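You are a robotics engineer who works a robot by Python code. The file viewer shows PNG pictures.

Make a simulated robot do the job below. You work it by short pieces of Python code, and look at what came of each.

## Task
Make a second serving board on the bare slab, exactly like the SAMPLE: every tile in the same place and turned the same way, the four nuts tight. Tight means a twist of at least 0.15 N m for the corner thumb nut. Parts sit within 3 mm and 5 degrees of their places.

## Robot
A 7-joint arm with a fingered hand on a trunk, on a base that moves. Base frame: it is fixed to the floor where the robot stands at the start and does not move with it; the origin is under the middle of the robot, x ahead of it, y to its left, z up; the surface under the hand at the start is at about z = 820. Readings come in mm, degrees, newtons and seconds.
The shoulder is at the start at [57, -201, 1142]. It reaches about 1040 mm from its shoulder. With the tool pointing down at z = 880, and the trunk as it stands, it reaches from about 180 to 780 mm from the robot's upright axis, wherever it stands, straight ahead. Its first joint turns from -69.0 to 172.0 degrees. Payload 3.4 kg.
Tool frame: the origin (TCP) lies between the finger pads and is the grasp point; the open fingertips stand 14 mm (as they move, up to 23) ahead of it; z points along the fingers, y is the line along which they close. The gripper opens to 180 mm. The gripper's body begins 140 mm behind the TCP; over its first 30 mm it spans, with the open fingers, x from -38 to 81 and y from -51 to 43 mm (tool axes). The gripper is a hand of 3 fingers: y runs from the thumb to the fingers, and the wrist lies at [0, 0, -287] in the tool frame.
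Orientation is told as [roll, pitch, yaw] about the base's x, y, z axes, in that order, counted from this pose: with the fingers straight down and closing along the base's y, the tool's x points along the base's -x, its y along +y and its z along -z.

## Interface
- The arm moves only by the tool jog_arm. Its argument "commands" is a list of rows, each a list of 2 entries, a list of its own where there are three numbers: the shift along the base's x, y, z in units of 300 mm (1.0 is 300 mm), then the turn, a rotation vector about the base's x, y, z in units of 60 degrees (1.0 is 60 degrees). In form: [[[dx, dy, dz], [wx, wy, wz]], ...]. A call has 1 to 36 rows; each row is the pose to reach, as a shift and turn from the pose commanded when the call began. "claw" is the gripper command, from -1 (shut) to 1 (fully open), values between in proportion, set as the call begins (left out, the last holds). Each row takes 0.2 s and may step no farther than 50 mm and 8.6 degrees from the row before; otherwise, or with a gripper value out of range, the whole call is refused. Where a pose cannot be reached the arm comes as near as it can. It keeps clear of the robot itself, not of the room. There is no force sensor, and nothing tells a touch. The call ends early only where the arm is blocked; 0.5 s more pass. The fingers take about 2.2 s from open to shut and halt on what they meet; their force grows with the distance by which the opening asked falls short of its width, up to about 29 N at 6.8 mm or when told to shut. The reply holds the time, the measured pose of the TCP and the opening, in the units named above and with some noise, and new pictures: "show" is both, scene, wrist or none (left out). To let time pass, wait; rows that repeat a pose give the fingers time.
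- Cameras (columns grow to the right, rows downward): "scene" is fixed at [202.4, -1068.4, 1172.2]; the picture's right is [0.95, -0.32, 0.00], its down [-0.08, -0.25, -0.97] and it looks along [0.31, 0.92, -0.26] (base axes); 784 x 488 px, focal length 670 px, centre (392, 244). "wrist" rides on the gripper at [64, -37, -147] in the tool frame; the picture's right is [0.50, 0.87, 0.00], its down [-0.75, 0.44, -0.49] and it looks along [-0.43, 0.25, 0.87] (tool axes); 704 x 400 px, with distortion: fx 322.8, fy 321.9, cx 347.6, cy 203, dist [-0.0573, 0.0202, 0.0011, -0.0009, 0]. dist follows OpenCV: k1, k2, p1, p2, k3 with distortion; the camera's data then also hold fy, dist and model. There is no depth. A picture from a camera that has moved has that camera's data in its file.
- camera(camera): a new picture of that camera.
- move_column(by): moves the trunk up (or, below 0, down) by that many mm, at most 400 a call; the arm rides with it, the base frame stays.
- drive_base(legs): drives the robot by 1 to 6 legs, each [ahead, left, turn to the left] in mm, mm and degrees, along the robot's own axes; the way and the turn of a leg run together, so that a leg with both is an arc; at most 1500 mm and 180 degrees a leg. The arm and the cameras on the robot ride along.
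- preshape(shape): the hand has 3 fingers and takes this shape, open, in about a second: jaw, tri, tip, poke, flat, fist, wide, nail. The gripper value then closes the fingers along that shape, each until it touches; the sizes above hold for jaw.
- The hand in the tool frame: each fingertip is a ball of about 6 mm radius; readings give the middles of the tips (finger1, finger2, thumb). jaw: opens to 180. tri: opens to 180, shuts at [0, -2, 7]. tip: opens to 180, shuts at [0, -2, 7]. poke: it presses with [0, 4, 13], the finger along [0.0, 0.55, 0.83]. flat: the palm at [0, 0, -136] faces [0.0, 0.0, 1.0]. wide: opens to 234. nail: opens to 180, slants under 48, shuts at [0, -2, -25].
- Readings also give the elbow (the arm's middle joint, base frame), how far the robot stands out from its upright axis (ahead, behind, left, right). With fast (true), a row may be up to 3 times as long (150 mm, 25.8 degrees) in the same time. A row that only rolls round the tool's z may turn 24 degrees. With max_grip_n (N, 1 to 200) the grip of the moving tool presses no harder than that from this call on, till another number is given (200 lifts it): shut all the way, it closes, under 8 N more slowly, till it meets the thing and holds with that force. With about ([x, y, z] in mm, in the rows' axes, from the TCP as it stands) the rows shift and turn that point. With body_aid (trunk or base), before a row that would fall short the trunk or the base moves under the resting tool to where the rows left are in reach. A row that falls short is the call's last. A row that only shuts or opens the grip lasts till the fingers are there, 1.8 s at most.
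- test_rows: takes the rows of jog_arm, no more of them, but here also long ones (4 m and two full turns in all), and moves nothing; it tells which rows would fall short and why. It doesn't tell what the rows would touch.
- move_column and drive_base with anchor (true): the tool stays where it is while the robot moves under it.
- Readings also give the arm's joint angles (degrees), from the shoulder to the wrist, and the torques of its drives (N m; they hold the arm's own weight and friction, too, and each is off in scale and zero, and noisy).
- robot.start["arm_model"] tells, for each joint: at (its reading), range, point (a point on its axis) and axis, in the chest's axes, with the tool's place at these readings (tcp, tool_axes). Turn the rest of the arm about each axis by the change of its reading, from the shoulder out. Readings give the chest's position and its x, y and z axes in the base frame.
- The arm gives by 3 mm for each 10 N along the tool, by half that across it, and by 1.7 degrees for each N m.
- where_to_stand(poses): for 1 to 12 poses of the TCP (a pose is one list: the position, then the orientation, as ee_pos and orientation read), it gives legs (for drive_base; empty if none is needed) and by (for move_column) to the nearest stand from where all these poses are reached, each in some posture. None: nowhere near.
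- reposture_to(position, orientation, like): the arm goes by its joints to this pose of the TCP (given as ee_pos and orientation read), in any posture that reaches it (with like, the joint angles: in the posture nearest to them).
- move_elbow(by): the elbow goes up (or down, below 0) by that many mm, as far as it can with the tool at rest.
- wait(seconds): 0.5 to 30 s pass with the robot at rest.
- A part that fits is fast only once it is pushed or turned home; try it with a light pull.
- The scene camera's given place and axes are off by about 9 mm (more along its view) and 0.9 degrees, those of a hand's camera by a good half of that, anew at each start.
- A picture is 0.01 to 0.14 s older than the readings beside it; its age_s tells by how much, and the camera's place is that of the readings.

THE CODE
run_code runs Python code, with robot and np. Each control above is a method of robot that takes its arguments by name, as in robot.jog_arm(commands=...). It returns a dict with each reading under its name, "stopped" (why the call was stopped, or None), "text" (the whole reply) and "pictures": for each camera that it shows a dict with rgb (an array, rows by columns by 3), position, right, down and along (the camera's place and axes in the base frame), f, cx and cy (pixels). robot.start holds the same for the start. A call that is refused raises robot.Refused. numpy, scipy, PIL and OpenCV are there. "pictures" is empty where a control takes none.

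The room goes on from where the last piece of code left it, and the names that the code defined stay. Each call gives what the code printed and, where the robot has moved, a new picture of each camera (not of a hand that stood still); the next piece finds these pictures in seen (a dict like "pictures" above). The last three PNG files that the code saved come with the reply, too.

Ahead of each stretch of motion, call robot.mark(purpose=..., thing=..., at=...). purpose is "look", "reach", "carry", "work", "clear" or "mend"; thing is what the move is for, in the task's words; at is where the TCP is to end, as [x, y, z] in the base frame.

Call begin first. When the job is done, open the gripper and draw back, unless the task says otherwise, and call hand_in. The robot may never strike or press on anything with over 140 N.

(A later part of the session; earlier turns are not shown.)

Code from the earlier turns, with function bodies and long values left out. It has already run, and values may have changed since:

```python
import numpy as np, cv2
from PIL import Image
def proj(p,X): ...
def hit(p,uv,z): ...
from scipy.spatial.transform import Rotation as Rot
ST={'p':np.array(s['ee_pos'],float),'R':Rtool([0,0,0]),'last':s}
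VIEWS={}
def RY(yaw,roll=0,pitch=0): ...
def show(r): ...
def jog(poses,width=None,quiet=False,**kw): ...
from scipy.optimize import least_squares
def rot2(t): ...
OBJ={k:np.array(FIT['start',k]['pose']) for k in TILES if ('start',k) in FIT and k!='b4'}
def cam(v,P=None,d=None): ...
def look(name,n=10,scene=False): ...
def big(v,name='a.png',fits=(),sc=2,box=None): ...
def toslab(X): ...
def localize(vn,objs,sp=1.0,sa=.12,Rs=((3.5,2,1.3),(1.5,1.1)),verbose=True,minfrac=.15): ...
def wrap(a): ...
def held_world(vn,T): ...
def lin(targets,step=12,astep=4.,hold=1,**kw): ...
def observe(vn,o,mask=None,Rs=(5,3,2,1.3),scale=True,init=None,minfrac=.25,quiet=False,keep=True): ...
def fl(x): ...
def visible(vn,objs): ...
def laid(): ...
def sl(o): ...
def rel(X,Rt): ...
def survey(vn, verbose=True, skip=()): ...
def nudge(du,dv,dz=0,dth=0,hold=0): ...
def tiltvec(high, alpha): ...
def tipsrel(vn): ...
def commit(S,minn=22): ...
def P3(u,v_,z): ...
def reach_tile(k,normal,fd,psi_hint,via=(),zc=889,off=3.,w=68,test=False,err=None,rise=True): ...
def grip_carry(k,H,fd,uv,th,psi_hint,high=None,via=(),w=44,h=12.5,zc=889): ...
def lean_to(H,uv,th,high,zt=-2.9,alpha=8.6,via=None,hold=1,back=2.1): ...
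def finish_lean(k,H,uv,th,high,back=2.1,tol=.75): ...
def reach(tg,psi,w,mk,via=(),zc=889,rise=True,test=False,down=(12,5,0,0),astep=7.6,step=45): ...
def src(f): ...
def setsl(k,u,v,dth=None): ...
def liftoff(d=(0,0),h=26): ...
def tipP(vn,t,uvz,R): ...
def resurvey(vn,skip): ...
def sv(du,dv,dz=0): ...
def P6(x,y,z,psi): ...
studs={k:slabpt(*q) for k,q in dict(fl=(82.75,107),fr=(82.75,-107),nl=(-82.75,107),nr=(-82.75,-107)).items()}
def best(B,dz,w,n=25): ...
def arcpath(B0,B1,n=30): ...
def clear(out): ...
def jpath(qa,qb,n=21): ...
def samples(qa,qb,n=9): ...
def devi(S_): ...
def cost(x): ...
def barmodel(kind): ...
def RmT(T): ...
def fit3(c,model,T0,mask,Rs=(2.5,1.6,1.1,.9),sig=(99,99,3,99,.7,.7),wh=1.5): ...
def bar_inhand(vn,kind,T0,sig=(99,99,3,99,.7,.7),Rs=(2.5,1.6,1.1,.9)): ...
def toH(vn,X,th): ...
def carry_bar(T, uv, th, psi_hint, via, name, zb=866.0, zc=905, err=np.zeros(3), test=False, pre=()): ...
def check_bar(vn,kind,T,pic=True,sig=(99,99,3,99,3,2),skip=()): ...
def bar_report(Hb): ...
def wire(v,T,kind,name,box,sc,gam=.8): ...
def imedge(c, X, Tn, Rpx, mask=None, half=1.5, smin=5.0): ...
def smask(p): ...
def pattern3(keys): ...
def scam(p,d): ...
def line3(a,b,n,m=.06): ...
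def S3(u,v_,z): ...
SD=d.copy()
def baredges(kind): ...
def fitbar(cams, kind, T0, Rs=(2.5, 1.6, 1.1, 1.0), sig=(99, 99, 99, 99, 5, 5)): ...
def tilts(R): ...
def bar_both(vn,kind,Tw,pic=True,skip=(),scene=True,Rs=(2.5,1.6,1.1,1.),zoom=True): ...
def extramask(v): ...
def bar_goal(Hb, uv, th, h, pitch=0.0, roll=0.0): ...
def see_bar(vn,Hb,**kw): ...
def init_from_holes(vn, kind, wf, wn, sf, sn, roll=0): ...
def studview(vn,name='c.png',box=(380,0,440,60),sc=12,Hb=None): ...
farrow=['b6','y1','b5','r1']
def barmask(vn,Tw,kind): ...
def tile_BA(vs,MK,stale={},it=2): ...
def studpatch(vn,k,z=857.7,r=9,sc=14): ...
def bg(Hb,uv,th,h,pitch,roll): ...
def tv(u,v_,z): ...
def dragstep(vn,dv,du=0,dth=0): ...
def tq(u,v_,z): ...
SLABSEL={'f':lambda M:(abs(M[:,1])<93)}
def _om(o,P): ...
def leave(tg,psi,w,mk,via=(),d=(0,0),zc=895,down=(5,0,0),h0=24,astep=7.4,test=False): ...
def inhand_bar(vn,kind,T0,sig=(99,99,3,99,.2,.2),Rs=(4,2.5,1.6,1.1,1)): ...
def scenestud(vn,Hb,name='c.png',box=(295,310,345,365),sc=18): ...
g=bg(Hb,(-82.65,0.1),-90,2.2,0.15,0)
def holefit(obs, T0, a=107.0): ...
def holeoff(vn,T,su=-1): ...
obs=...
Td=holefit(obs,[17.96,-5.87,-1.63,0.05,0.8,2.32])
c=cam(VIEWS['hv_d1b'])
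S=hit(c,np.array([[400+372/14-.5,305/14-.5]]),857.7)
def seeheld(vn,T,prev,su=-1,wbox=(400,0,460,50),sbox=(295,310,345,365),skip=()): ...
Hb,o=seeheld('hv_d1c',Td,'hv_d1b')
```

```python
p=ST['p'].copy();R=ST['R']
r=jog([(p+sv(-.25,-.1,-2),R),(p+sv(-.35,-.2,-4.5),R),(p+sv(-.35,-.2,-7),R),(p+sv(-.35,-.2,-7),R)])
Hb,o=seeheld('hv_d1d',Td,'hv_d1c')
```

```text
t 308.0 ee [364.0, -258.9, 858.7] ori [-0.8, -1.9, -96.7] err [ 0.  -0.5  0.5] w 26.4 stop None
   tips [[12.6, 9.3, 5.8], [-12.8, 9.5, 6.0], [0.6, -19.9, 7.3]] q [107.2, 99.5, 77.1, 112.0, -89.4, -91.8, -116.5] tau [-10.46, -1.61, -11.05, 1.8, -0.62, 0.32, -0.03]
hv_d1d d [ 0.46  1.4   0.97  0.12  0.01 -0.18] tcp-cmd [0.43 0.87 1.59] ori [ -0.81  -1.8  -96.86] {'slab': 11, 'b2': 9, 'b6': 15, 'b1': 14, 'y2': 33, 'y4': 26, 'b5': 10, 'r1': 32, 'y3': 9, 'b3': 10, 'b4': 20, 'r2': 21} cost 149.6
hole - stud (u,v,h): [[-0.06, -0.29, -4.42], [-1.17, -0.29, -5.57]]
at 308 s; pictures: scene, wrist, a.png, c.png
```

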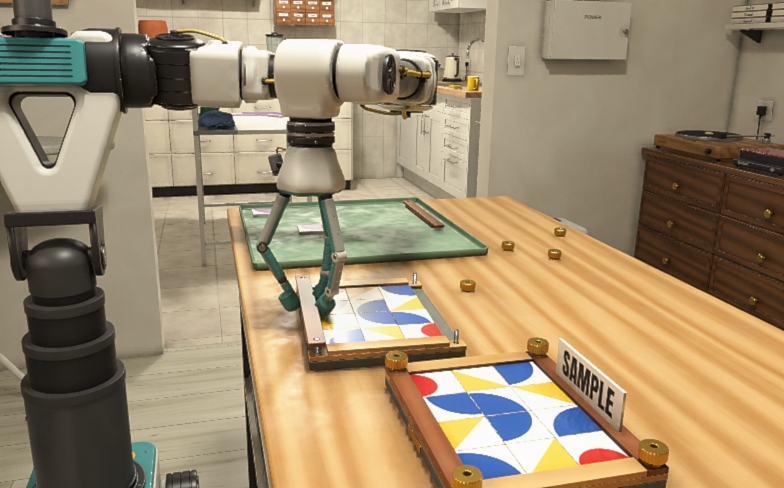

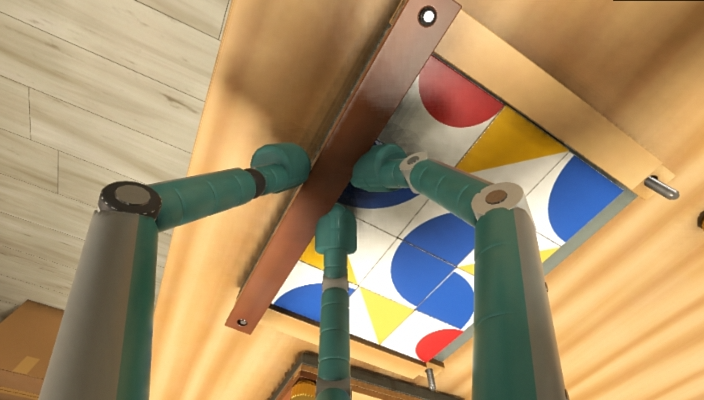

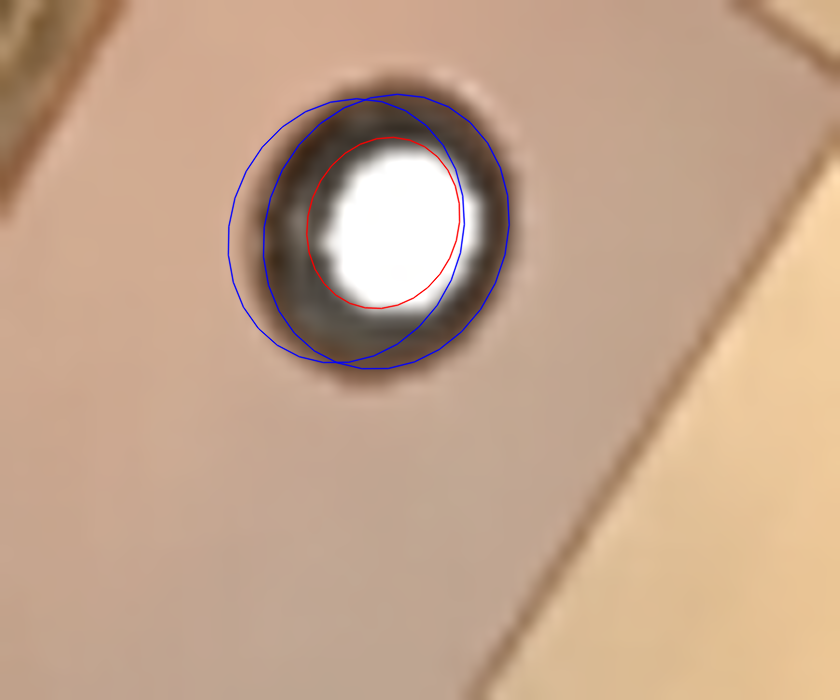

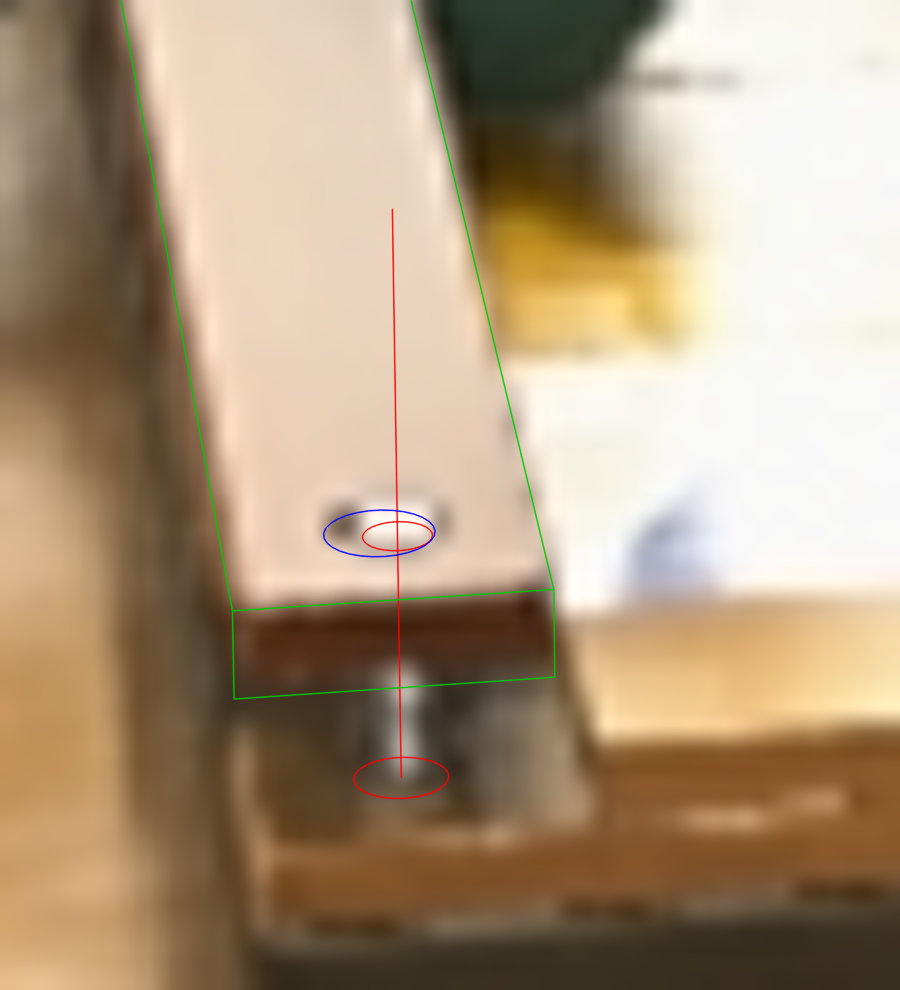

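```python
p=ST['p'].copy();R=ST['R']
r=jog([(p+sv(0,0,-2),R),(p+sv(0,0,-3.8),R),(p+sv(0,0,-3.8),R)],quiet=True);show(r)
robot.mark(purpose='clear',thing='dark frame bar',at=fl(ST['p']+[0,0,16]))
p=ST['p'].copy()
r=jog([(p,R),(p+[0,0,.6],R),(p+[0,0,6],R),(p+[0,0,16],R)],43,max_grip_n=200)
v=look('rel_d1',12,scene=True)
Image.fromarray(cv2.resize(v['rgb'].astype(np.uint8),None,fx=2,fy=2,interpolation=cv2.INTER_CUBIC)).save('a.png')
s=v['scene'];Image.fromarray(cv2.resize(s['rgb'][260:380,280:480].astype(np.uint8),None,fx=7,fy=7,interpolation=cv2.INTER_CUBIC)).save('b.png')
```

```text
t 308.8 ee [364.6, -259.3, 855.2] ori [-0.8, -2.0, -96.7] err [ 0.6 -0.9  0.8] w 27.2 stop None
   tips [[12.1, 9.1, 6.6], [-12.8, 9.3, 5.0], [0.6, -19.9, 7.3]] q [107.5, 99.4, 77.3, 111.9, -89.1, -91.3, -116.3] tau [-11.18, -2.68, -11.12, 0.37, -0.61, 0.33, 0.06]
t 311.1 ee [365.2, -258.8, 870.6] ori [-0.8, -2.0, -96.7] err [ 1.2 -0.4  0.2] w 42.7 stop None
   tips [[24.7, 13.3, 7.4], [-24.0, 13.2, 7.4], [0.4, -27.6, 6.5]] q [106.3, 99.4, 76.4, 112.0, -90.1, -93.2, -116.5] tau [-11.73, -0.94, -10.68, 1.04, -0.69, 0.14, 0.02]
at 311 s; pictures: scene, wrist, a.png, b.png
```

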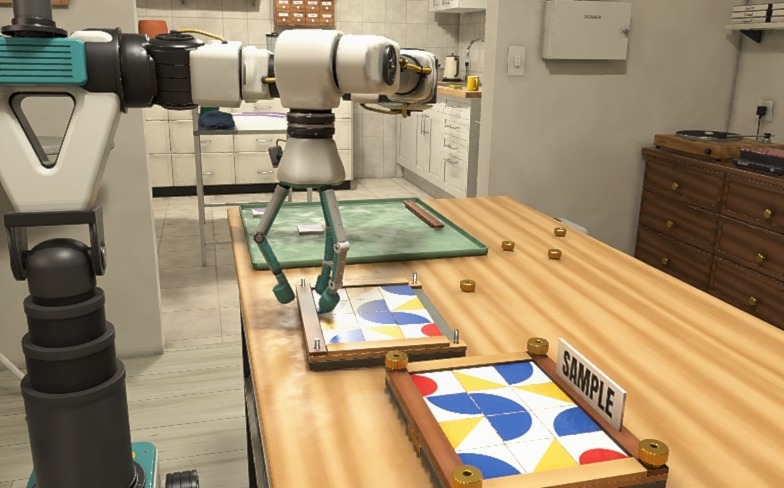

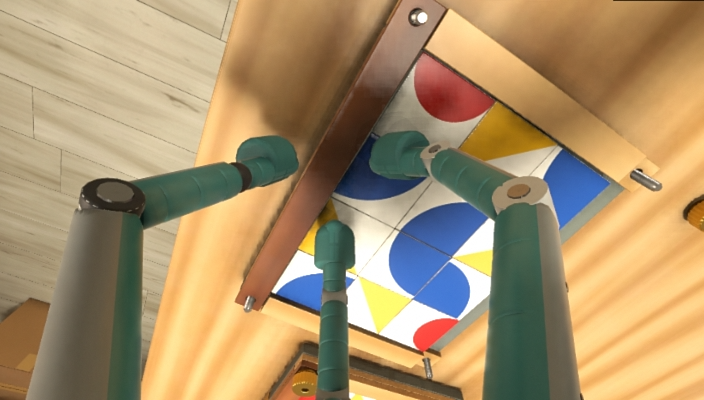

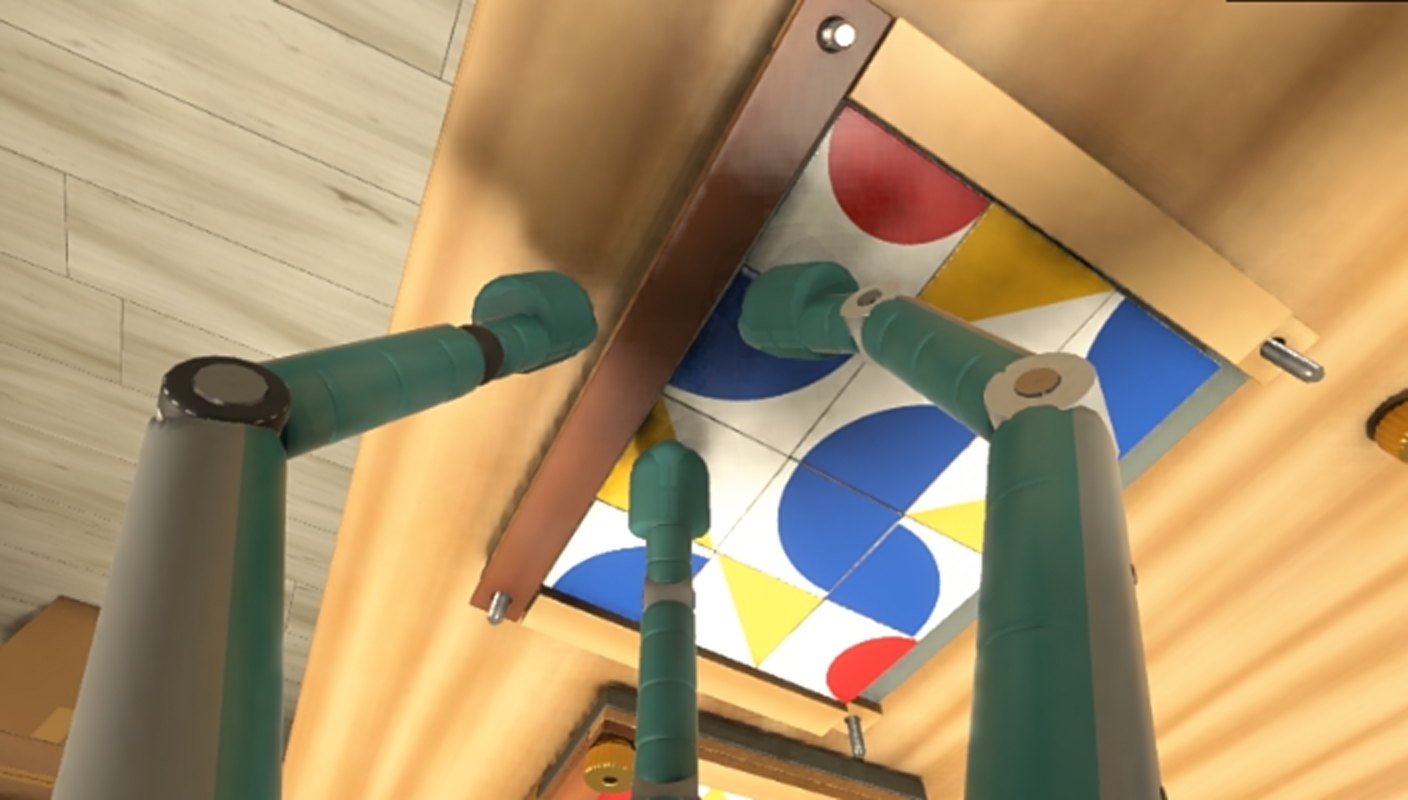

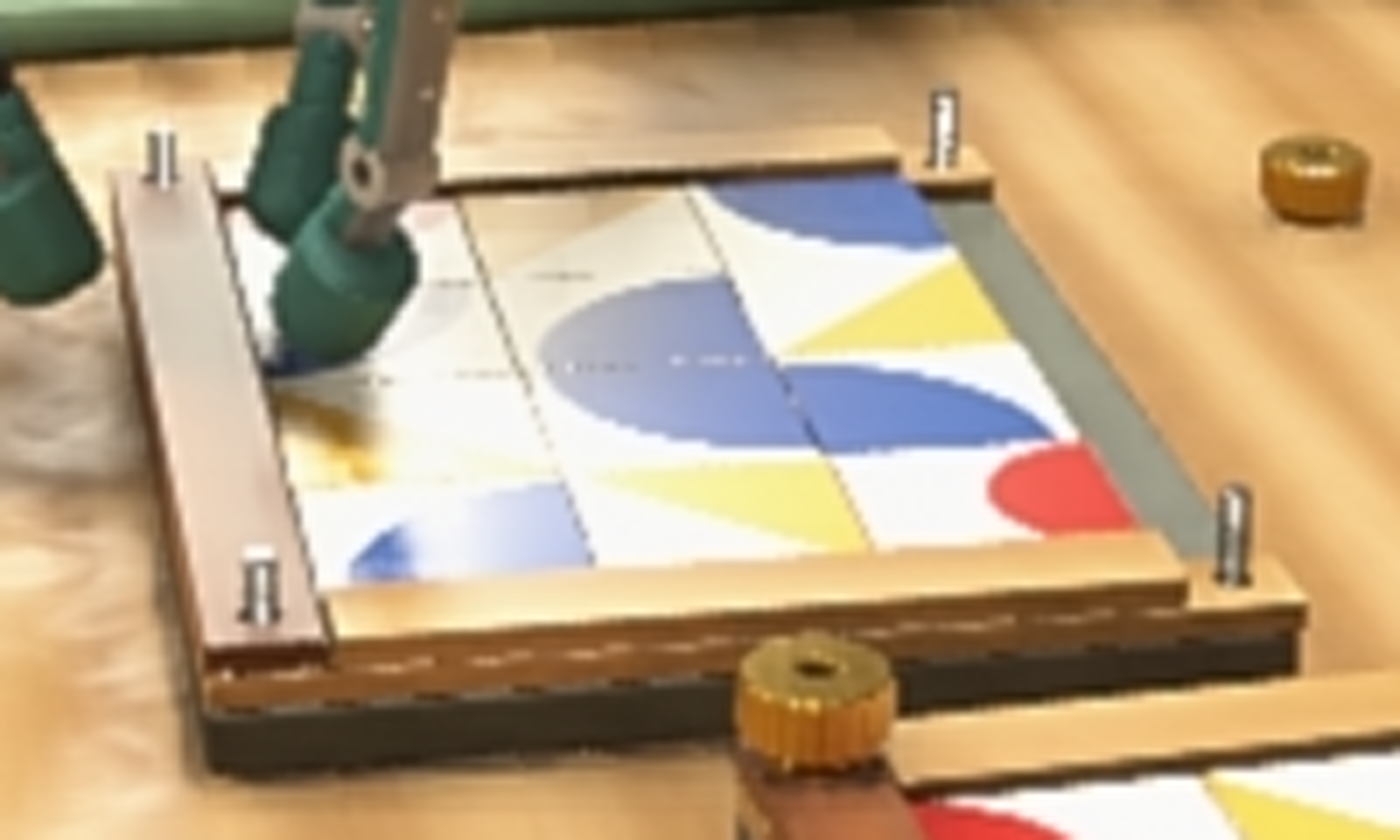

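```python
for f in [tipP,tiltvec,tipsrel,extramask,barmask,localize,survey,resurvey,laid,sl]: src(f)
print(farrow);print({k:np.round(sl(k),2).tolist() for k in laid()})
```

```text
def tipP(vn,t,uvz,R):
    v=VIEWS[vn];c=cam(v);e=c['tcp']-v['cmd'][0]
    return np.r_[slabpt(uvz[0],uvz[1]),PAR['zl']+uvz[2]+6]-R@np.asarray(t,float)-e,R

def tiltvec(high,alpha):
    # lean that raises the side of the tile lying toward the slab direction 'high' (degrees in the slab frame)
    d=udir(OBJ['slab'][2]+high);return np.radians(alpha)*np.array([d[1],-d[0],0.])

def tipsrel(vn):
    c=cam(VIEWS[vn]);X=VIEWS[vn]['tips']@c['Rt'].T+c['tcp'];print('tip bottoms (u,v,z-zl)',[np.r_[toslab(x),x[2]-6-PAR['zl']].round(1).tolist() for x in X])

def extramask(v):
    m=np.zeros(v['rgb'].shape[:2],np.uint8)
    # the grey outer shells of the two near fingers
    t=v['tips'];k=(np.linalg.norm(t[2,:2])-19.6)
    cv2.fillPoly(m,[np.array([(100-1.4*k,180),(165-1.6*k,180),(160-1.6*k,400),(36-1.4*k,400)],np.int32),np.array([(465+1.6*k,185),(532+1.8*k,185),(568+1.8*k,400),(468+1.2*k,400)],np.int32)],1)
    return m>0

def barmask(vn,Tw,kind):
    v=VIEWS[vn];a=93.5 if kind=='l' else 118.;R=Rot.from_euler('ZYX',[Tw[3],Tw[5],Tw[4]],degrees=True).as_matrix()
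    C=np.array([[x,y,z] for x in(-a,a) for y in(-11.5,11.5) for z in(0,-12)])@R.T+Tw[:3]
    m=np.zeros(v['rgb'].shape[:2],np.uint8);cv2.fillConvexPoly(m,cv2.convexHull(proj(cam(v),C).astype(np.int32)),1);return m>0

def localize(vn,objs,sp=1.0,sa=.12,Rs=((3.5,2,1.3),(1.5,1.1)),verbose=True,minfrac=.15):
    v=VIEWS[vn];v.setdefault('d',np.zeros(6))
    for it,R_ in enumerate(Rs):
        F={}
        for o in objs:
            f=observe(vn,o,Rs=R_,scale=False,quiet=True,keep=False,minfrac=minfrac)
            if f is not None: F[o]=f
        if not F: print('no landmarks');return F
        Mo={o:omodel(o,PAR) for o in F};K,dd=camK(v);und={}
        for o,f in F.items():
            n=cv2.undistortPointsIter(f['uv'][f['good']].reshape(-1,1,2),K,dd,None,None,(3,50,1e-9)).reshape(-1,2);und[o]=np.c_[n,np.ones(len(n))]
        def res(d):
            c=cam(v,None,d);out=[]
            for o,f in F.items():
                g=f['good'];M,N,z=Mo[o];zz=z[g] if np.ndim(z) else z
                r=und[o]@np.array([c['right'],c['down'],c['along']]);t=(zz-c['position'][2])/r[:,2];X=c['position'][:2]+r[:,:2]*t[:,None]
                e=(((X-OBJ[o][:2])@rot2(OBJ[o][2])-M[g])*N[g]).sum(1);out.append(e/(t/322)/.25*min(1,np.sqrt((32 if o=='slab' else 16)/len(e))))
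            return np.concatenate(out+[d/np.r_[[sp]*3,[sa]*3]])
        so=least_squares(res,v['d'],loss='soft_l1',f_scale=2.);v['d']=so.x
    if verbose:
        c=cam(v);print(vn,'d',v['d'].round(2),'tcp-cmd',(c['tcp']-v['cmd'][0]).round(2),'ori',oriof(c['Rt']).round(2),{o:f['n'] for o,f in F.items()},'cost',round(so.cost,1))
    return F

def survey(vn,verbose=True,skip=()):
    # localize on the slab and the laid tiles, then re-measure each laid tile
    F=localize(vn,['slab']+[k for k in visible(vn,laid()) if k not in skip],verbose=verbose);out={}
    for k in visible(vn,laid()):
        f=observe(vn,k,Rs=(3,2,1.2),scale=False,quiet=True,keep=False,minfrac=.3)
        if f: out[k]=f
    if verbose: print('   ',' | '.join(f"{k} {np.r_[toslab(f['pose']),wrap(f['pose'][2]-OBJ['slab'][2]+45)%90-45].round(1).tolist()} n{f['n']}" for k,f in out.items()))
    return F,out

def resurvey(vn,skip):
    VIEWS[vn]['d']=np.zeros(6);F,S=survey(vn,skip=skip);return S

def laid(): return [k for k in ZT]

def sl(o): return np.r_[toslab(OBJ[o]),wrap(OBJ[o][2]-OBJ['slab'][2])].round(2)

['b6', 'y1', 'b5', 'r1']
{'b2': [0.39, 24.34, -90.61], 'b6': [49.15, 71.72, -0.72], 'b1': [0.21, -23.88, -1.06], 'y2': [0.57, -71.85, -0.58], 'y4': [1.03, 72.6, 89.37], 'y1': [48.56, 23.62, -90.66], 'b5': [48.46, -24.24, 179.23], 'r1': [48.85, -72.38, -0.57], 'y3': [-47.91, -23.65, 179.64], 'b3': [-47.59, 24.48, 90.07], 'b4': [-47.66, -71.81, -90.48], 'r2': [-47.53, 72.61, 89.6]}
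at 311 s; pictures: none, as the robot has not moved
```

```python
SLABSEL_old=SLABSEL['f']
v=VIEWS['rel_d1'];v['d']=np.zeros(6);localize('rel_d1',['slab']+visible('rel_d1',laid()))
tips=np.array(VIEWS['rel_d1']['tips']);tm=(tips[0]+tips[1])/2;print(tips,tm)
tl=tiltvec(180,12);Rp=Rot.from_rotvec(tl).as_matrix()@RY(-96.57)
p1,_=tipP('rel_d1',tm,(82,-48,5),Rp);print(p1,ST['p'])
robot.mark(purpose='reach',thing='far row of tiles',at=fl(p1-[0,0,10]))
mid=(ST['p']+p1)/2+[0,0,8]
Rm_=Rot.from_rotvec(Rot.from_matrix(Rp@ST['R'].T).as_rotvec()*.6).as_matrix()@ST['R']
r=lin([(mid,Rm_),(p1+[0,0,3],Rp),(p1,Rp)],step=32,astep=5,hold=1)
v=look('pf1',12);v['d']=np.zeros(6);F,S=survey('pf1');tipsrel('pf1');big(v,'a.png',list(F.values()))
```

```text
rel_d1 d [-0.23  1.75 -0.1   0.22  0.09 -0.17] tcp-cmd [ 0.79  1.44 -0.05] ori [ -0.87  -1.82 -96.88] {'slab': 16, 'b2': 18, 'b6': 15, 'b1': 14, 'y2': 33, 'y4': 21, 'y1': 10, 'b5': 28, 'r1': 32, 'y3': 13, 'b3': 24, 'b4': 19, 'r2': 23} cost 216.5
[[ 24.7  13.3   7.4]
 [-24.   13.2   7.4]
 [  0.4 -27.6   6.5]] [ 0.35 13.25  7.4 ]
[ 503.06875101 -341.69787055  864.03658609] [ 363.96786784 -258.4349024   870.38811409]
t 312.9 ee [504.4, -341.2, 862.2] ori [-12.2, 0.0, -96.7] err [ 1.3  0.5 -1.8] w 42.7 stop None
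   tips [[24.7, 13.3, 7.4], [-24.0, 13.2, 7.4], [0.4, -27.6, 6.5]] q [108.1, 102.7, 76.6, 73.9, -98.6, -93.9, -82.2] tau [-13.14, -3.08, -10.97, 1.75, -0.71, 0.24, 0.02]
pf1 d [-0.5   1.24 -0.16 -0.12  0.38 -0.17] tcp-cmd [ 0.82  1.86 -2.09] ori [-12.53  -0.24 -96.91] {'slab': 14, 'b1': 14, 'y2': 19, 'y1': 20, 'b5': 26, 'r1': 32, 'y3': 21, 'b4': 41} cost 89.1
    y2 [0.6, -71.7, -0.5] n19 | y1 [48.2, 23.3, -0.7] n20 | b5 [48.4, -24.3, -0.6] n26 | r1 [48.8, -72.3, -0.9] n32 | y3 [-47.7, -23.8, -0.5] n21 | b4 [-47.7, -72.1, -0.5] n41
tip bottoms (u,v,z-zl) [[82.1, -23.3, 2.7], [81.7, -72.0, 3.0], [42.2, -47.4, 12.6]]
at 313 s; pictures: scene, wrist, a.png
```

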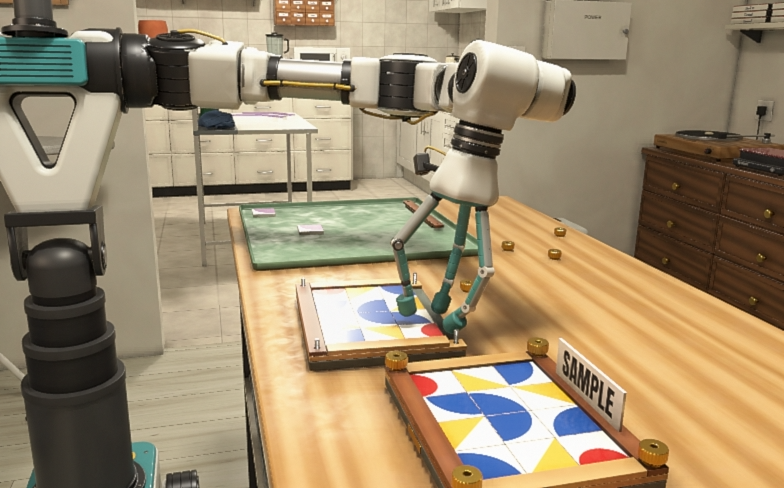

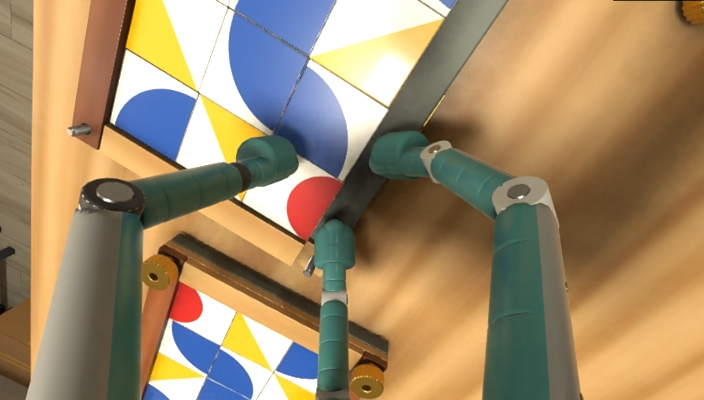

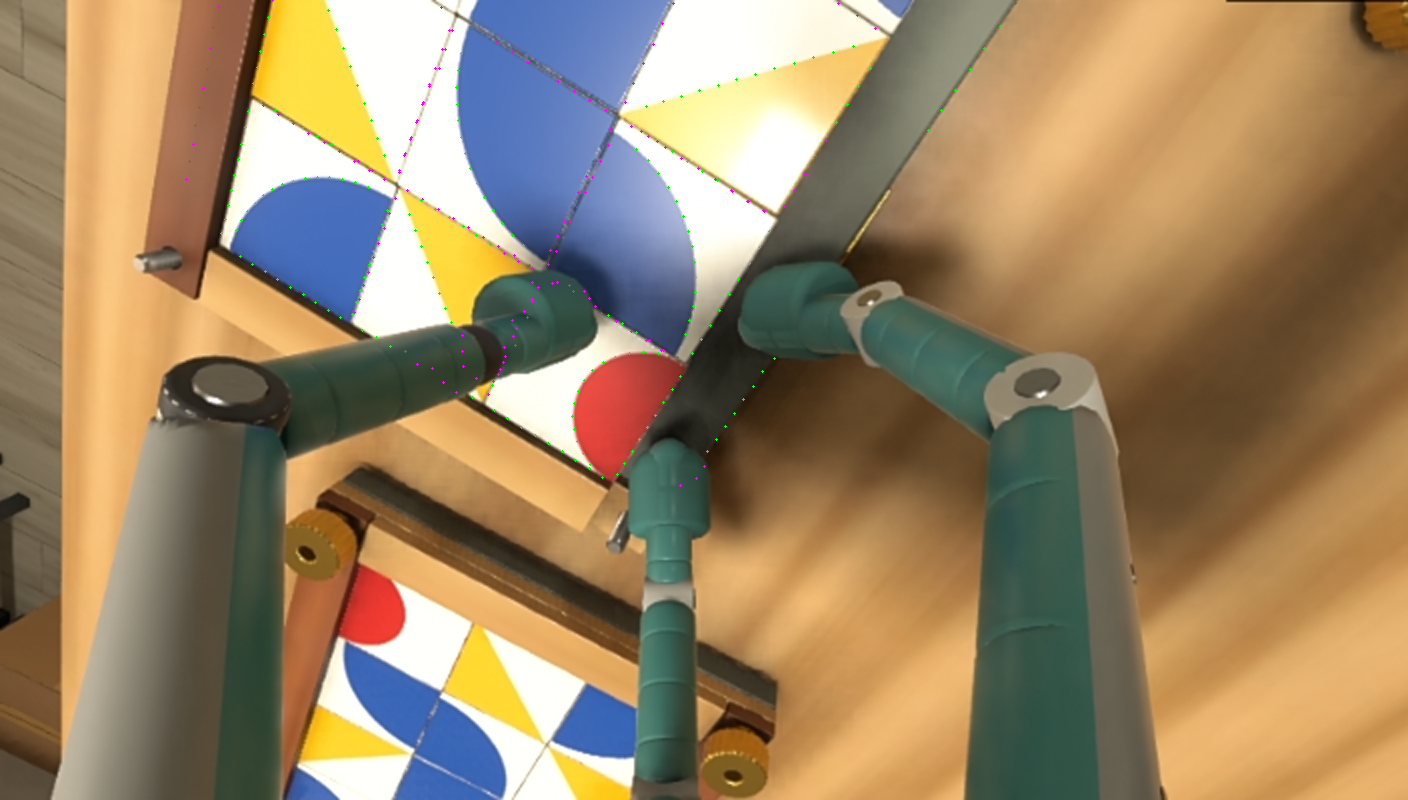

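```python
pa,_=tipP('pf1',tm,(81,-48,-5.5),Rp);pb,_=tipP('pf1',tm,(76.2,-48,-5.5),Rp)
robot.mark(purpose='work',thing='far row of tiles',at=fl(pb))
p=ST['p'].copy()
r=jog([((p+pa)/2,Rp),(pa,Rp),((pa+pb)/2,Rp),(pb,Rp),(pb,Rp)])
v=look('pf2',12);v['d']=VIEWS['pf1']['d'].copy();F,S=survey('pf2',skip=('b5','r1','y2','b1','y3','b4'));tipsrel('pf2');big(v,'a.png',list(F.values()))
```

```text
t 314.0 ee [498.2, -341.3, 855.2] ori [-12.1, -0.2, -96.6] err [ 0.9  0.2 -0.4] w 42.7 stop None
   tips [[25.3, 14.7, 7.1], [-24.5, 14.6, 8.1], [0.4, -27.6, 6.5]] q [108.8, 102.8, 76.9, 74.8, -98.6, -92.6, -83.0] tau [-13.45, -3.22, -11.13, 1.72, -0.91, 0.21, 0.04]
pf2 d [ 0.77  0.9  -3.51 -0.32 -0.15 -0.12] tcp-cmd [ 1.56  0.92 -3.95] ori [-11.86  -0.49 -96.77] {'slab': 14, 'y1': 19} cost 10.0
    y2 [1.7, -70.4, -0.9] n22 | y1 [48.6, 23.6, -0.4] n20 | b5 [48.5, -23.4, -0.1] n23 | r1 [49.0, -70.7, -0.9] n27 | y3 [-45.3, -22.8, -0.9] n21 | b4 [-45.1, -70.2, -0.8] n32
tip bottoms (u,v,z-zl) [[78.6, -24.0, -7.6], [78.2, -73.8, -8.1], [37.3, -48.7, 1.9]]
at 314 s; pictures: scene, wrist, a.png
```

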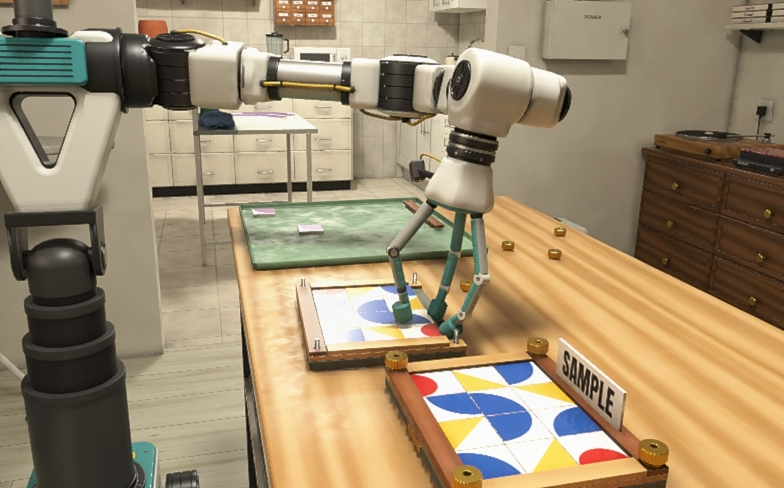

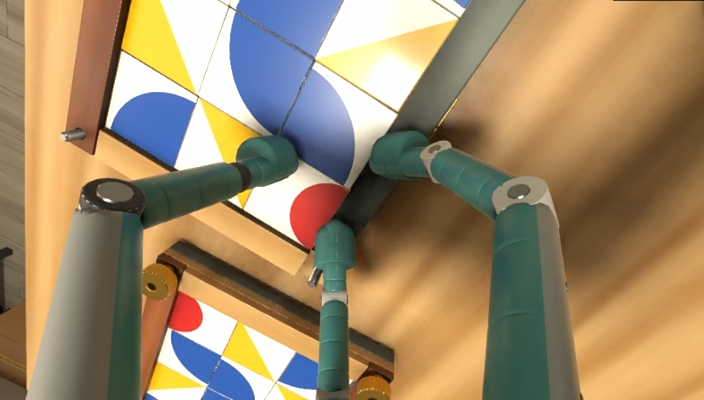

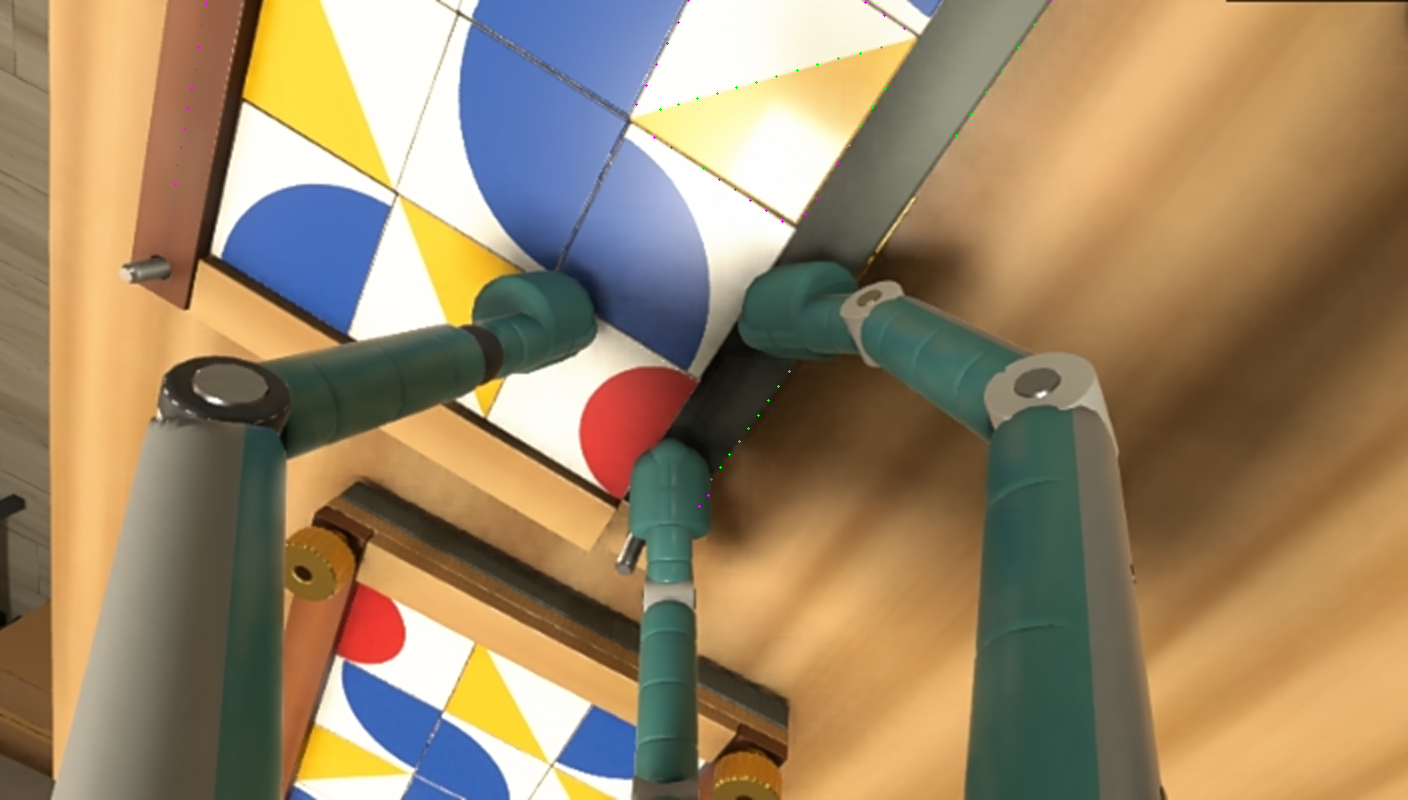

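```python
def rep(vn,ks):
    out={}
    for k in ks:
        f=observe(vn,k,Rs=(3,2,1.2),scale=False,quiet=True,keep=False,minfrac=.2)
        if f: out[k]=np.r_[toslab(f['pose']),wrap(f['pose'][2]-OBJ['slab'][2]+45)%90-45]
    print('   ',' | '.join(f"{k} {q.round(1).tolist()}" for k,q in out.items()));return out
ks=['y1','b5','r1','b1','y2','y3','b4']
for vn in('pf1','pf2'):
    VIEWS[vn]['d']=VIEWS['pf1']['d'].copy();localize(vn,['slab','y1','b1','y2','y3','b4'],sp=1.0,sa=.12);rep(vn,ks);tipsrel(vn)
def cropw(vn,box,sc,name,g=1.):
    x0,y0,x1,y1=box;im=np.clip(255*(VIEWS[vn]['rgb'][y0:y1,x0:x1]/255.)**g,0,255).astype(np.uint8);im=cv2.resize(im,None,fx=sc,fy=sc,interpolation=cv2.INTER_CUBIC)
    if name: Image.fromarray(im).save(name)
    return im
def rect(vn,ur,vr,z,s=8):
    c=cam(VIEWS[vn]);U,V=np.meshgrid(np.arange(ur[0],ur[1],1/s),np.arange(vr[1],vr[0],-1/s))
    P=np.c_[np.c_[U.ravel(),V.ravel()]@rot2(OBJ['slab'][2]).T+OBJ['slab'][:2],np.full(U.size,z)]
    uv=proj(c,P).astype(np.float32).reshape(U.shape+(2,));return cv2.remap(VIEWS[vn]['rgb'].astype(np.float32),uv[...,0],uv[...,1],cv2.INTER_CUBIC).clip(0,255).astype(np.uint8)
Image.fromarray(np.vstack([rect(vn,(-100,100),(-60,30),843,6) for vn in('pf1','pf2')])).save('a.png')
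```

```text
pf1 d [-0.61  1.15 -0.21 -0.06  0.33 -0.2 ] tcp-cmd [ 0.71  1.77 -2.13] ori [-12.49  -0.17 -96.94] {'slab': 14, 'y1': 20, 'b1': 14, 'y2': 19, 'y3': 21, 'b4': 41} cost 79.8
    y1 [48.2, 23.3, -0.7] | b5 [48.4, -24.4, -0.7] | r1 [48.7, -72.3, -0.9] | b1 [0.2, -23.8, -1.0] | y2 [0.5, -71.7, -0.5] | y3 [-47.7, -23.8, -0.5] | b4 [-47.7, -72.0, -0.5]
tip bottoms (u,v,z-zl) [[82.0, -23.4, 2.7], [81.6, -72.1, 2.9], [42.1, -47.5, 12.5]]
pf2 d [ 0.43  0.51 -1.72  0.    0.24 -0.27] tcp-cmd [ 1.22  0.53 -2.15] ori [-12.29  -0.21 -96.91] {'slab': 14, 'y1': 18, 'b1': 14, 'y2': 21, 'y3': 21, 'b4': 41} cost 58.2
    y1 [48.5, 23.6, -0.6] | b5 [48.4, -24.4, -0.5] | r1 [48.4, -72.2, -0.8] | b1 [0.2, -23.9, -1.0] | y2 [0.5, -71.8, -0.6] | y3 [-47.7, -23.8, -0.5] | b4 [-47.7, -72.0, -0.5]
tip bottoms (u,v,z-zl) [[78.3, -24.4, -5.7], [77.7, -74.2, -6.5], [37.0, -49.1, 3.9]]
at 314 s; pictures: a.png
```

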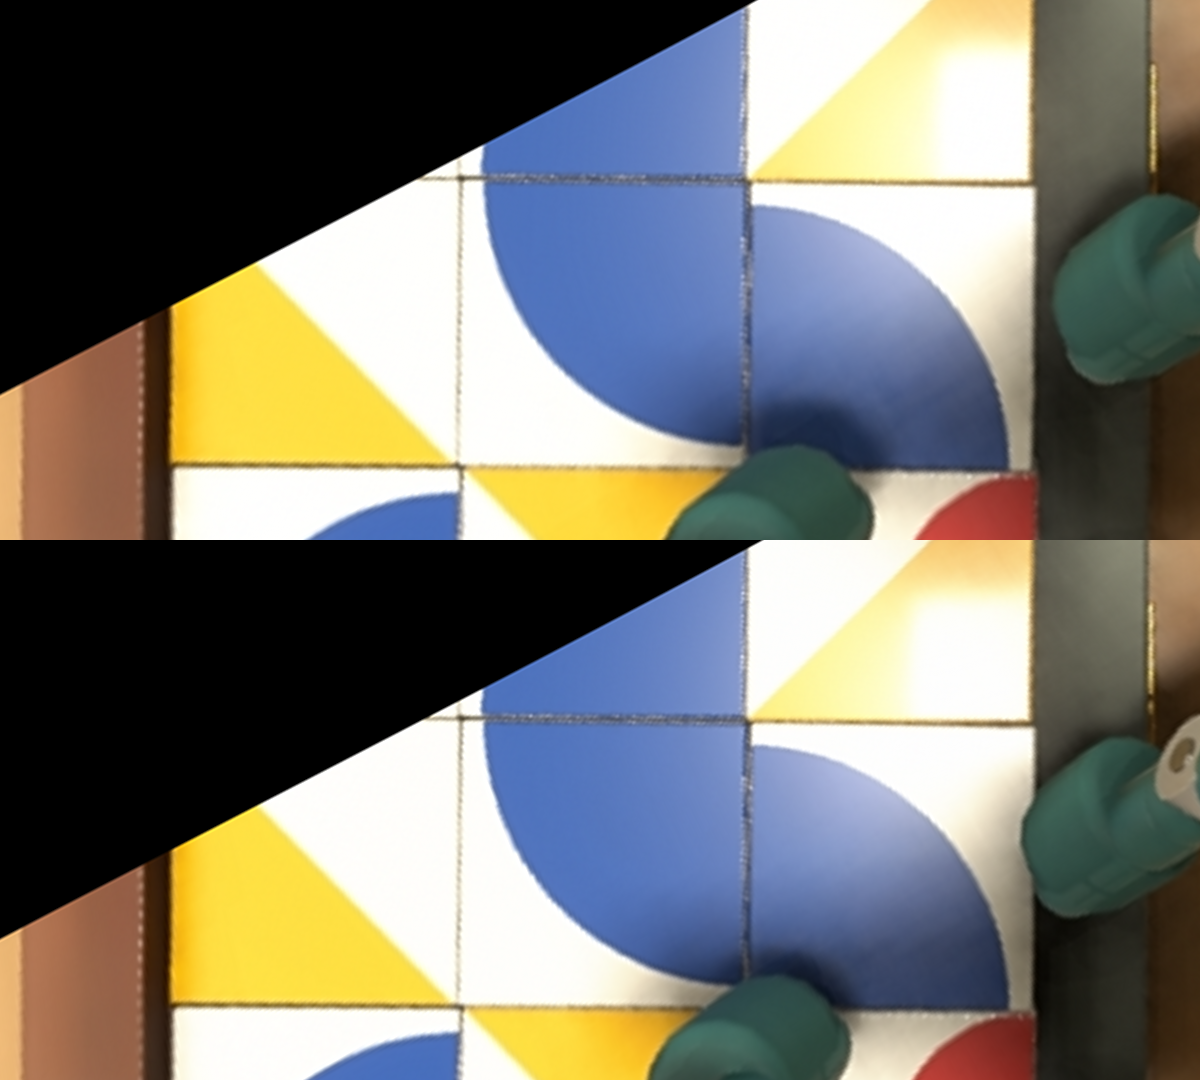

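```python
r=nudge(-1.8,0,0,hold=1)
v=look('pf3',12);v['d']=VIEWS['pf2']['d'].copy()
# landmarks: the far edge of the slab and the untouched tile, the height taken from the last view
localize('pf3',['slab','y1'],sp=.6,sa=.1);rep('pf3',ks);tipsrel('pf3')
Image.fromarray(np.vstack([rect(vn,(-100,100),(-60,30),843,6) for vn in('pf2','pf3')])).save('a.png')
```

```text
t 314.9 ee [497.1, -340.8, 855.0] ori [-12.1, -0.2, -96.6] err [ 1.6  0.4 -0.6] w 43.0 stop None
   tips [[24.4, 14.5, 7.1], [-24.6, 14.4, 6.7], [0.4, -27.6, 6.5]] q [108.8, 102.8, 76.9, 75.2, -98.6, -92.6, -83.4] tau [-13.71, -1.91, -10.54, 1.97, -1.05, 0.1, 0.07]
pf3 d [ 0.01  0.62 -2.79 -0.07 -0.02 -0.03] tcp-cmd [ 1.31  0.93 -3.6 ] ori [-12.01  -0.23 -96.68] {'slab': 16, 'y1': 19} cost 16.6
    y1 [48.6, 23.7, -0.4] | b5 [47.2, -23.3, 0.2] | r1 [47.8, -70.4, -0.8] | b1 [0.6, -23.0, -0.8] | y2 [0.7, -70.5, -0.6] | y3 [-46.4, -22.9, -0.9] | b4 [-46.1, -70.3, -1.0]
tip bottoms (u,v,z-zl) [[76.3, -24.9, -7.1], [76.2, -73.9, -6.5], [35.2, -48.8, 2.4]]
at 315 s; pictures: scene, wrist, a.png
```

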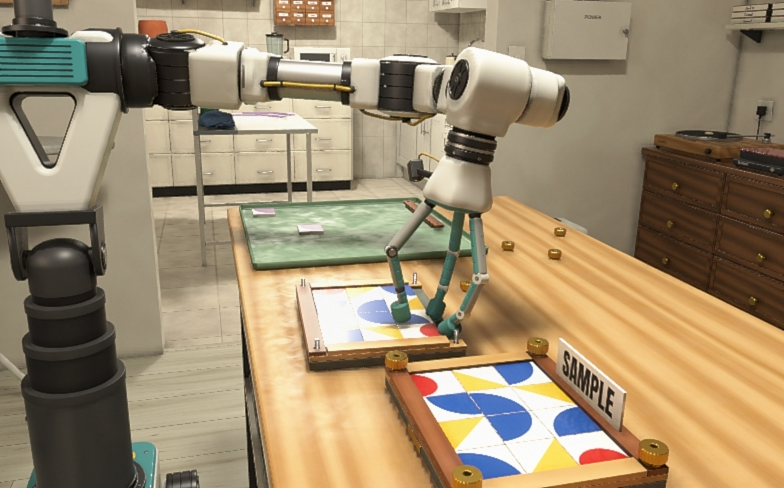

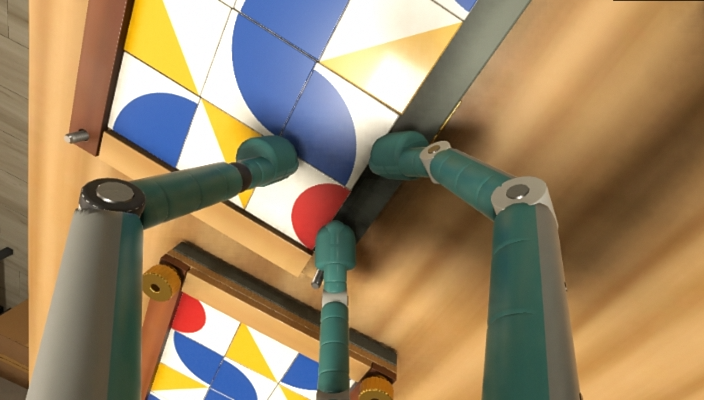

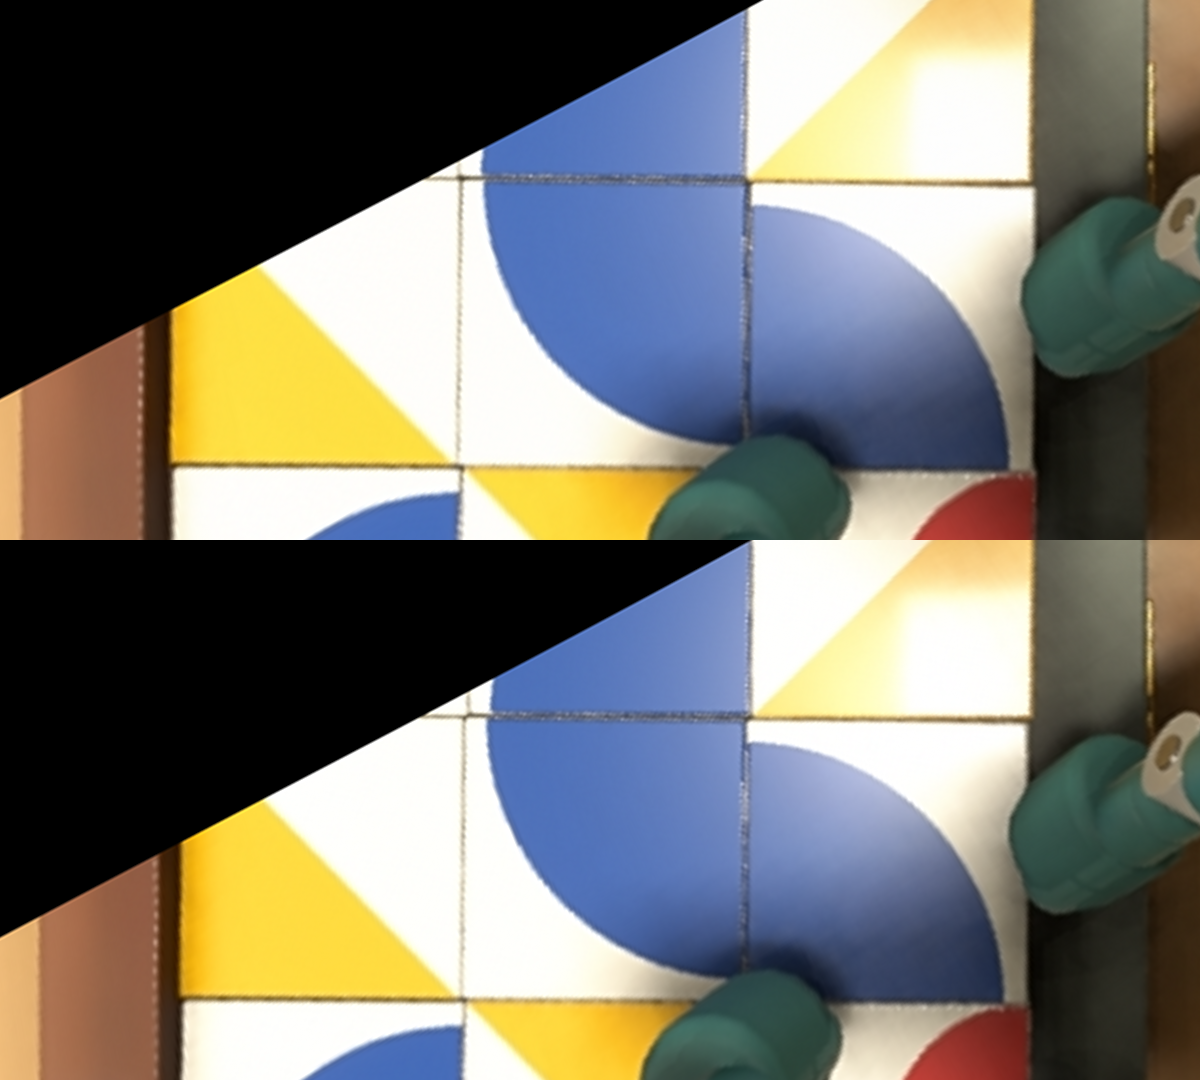

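```python
p=ST['p'].copy()
robot.mark(purpose='work',thing='far row of tiles',at=fl(p+sv(0,96.5,0)))
W=[(3.5,2,1.5),(7,18,5),(7,48,6),(7,78,5),(6.5,95,2),(5,96.5,0),(2.5,96.5,0),(0.2,96.5,0),(0.2,96.5,0)]
r=jog([(p+sv(*w),Rp) for w in W])
v=look('pf4',12);v['d']=VIEWS['pf2']['d'].copy()
localize('pf4',['slab','b5','r1','b1','y2','y3','b4'],sp=1.,sa=.12);rep('pf4',laid());tipsrel('pf4')
Image.fromarray(rect('pf4',(-100,110),(-110,120),843,4.5)).save('a.png')
```

```text
t 317.1 ee [507.1, -245.4, 854.4] ori [-12.1, -0.2, -96.6] err [ 0.4  0.  -1.2] w 41.9 stop None
   tips [[24.4, 14.5, 7.1], [-24.2, 14.3, 8.3], [0.4, -27.6, 6.5]] q [111.6, 87.9, 77.7, 91.2, -102.0, -89.1, -84.2] tau [-8.22, -3.42, -10.9, 2.02, -1.1, 0.11, -0.02]
pf4 d [ 1.62  0.86 -1.68 -0.33  0.29  0.14] tcp-cmd [ 1.95  0.85 -2.94] ori [-12.28  -0.65 -96.53] {'slab': 17, 'b5': 30, 'r1': 32, 'b1': 8, 'y2': 36, 'y3': 12} cost 215.6
    b2 [0.3, 23.8, 0.8] | b6 [48.3, 71.9, -1.1] | y2 [0.7, -72.1, -0.4] | y4 [0.9, 72.0, -0.2] | y1 [48.3, 23.8, -0.0] | b5 [47.8, -23.8, -0.3] | r1 [48.3, -72.1, -0.2] | y3 [-47.6, -24.2, -0.5] | b3 [-47.1, 24.0, -0.3] | r2 [-46.5, 72.1, 0.1]
tip bottoms (u,v,z-zl) [[77.1, 71.6, -6.7], [76.6, 23.0, -7.2], [36.1, 47.6, 3.2]]
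at 317 s; pictures: scene, wrist, a.png
```

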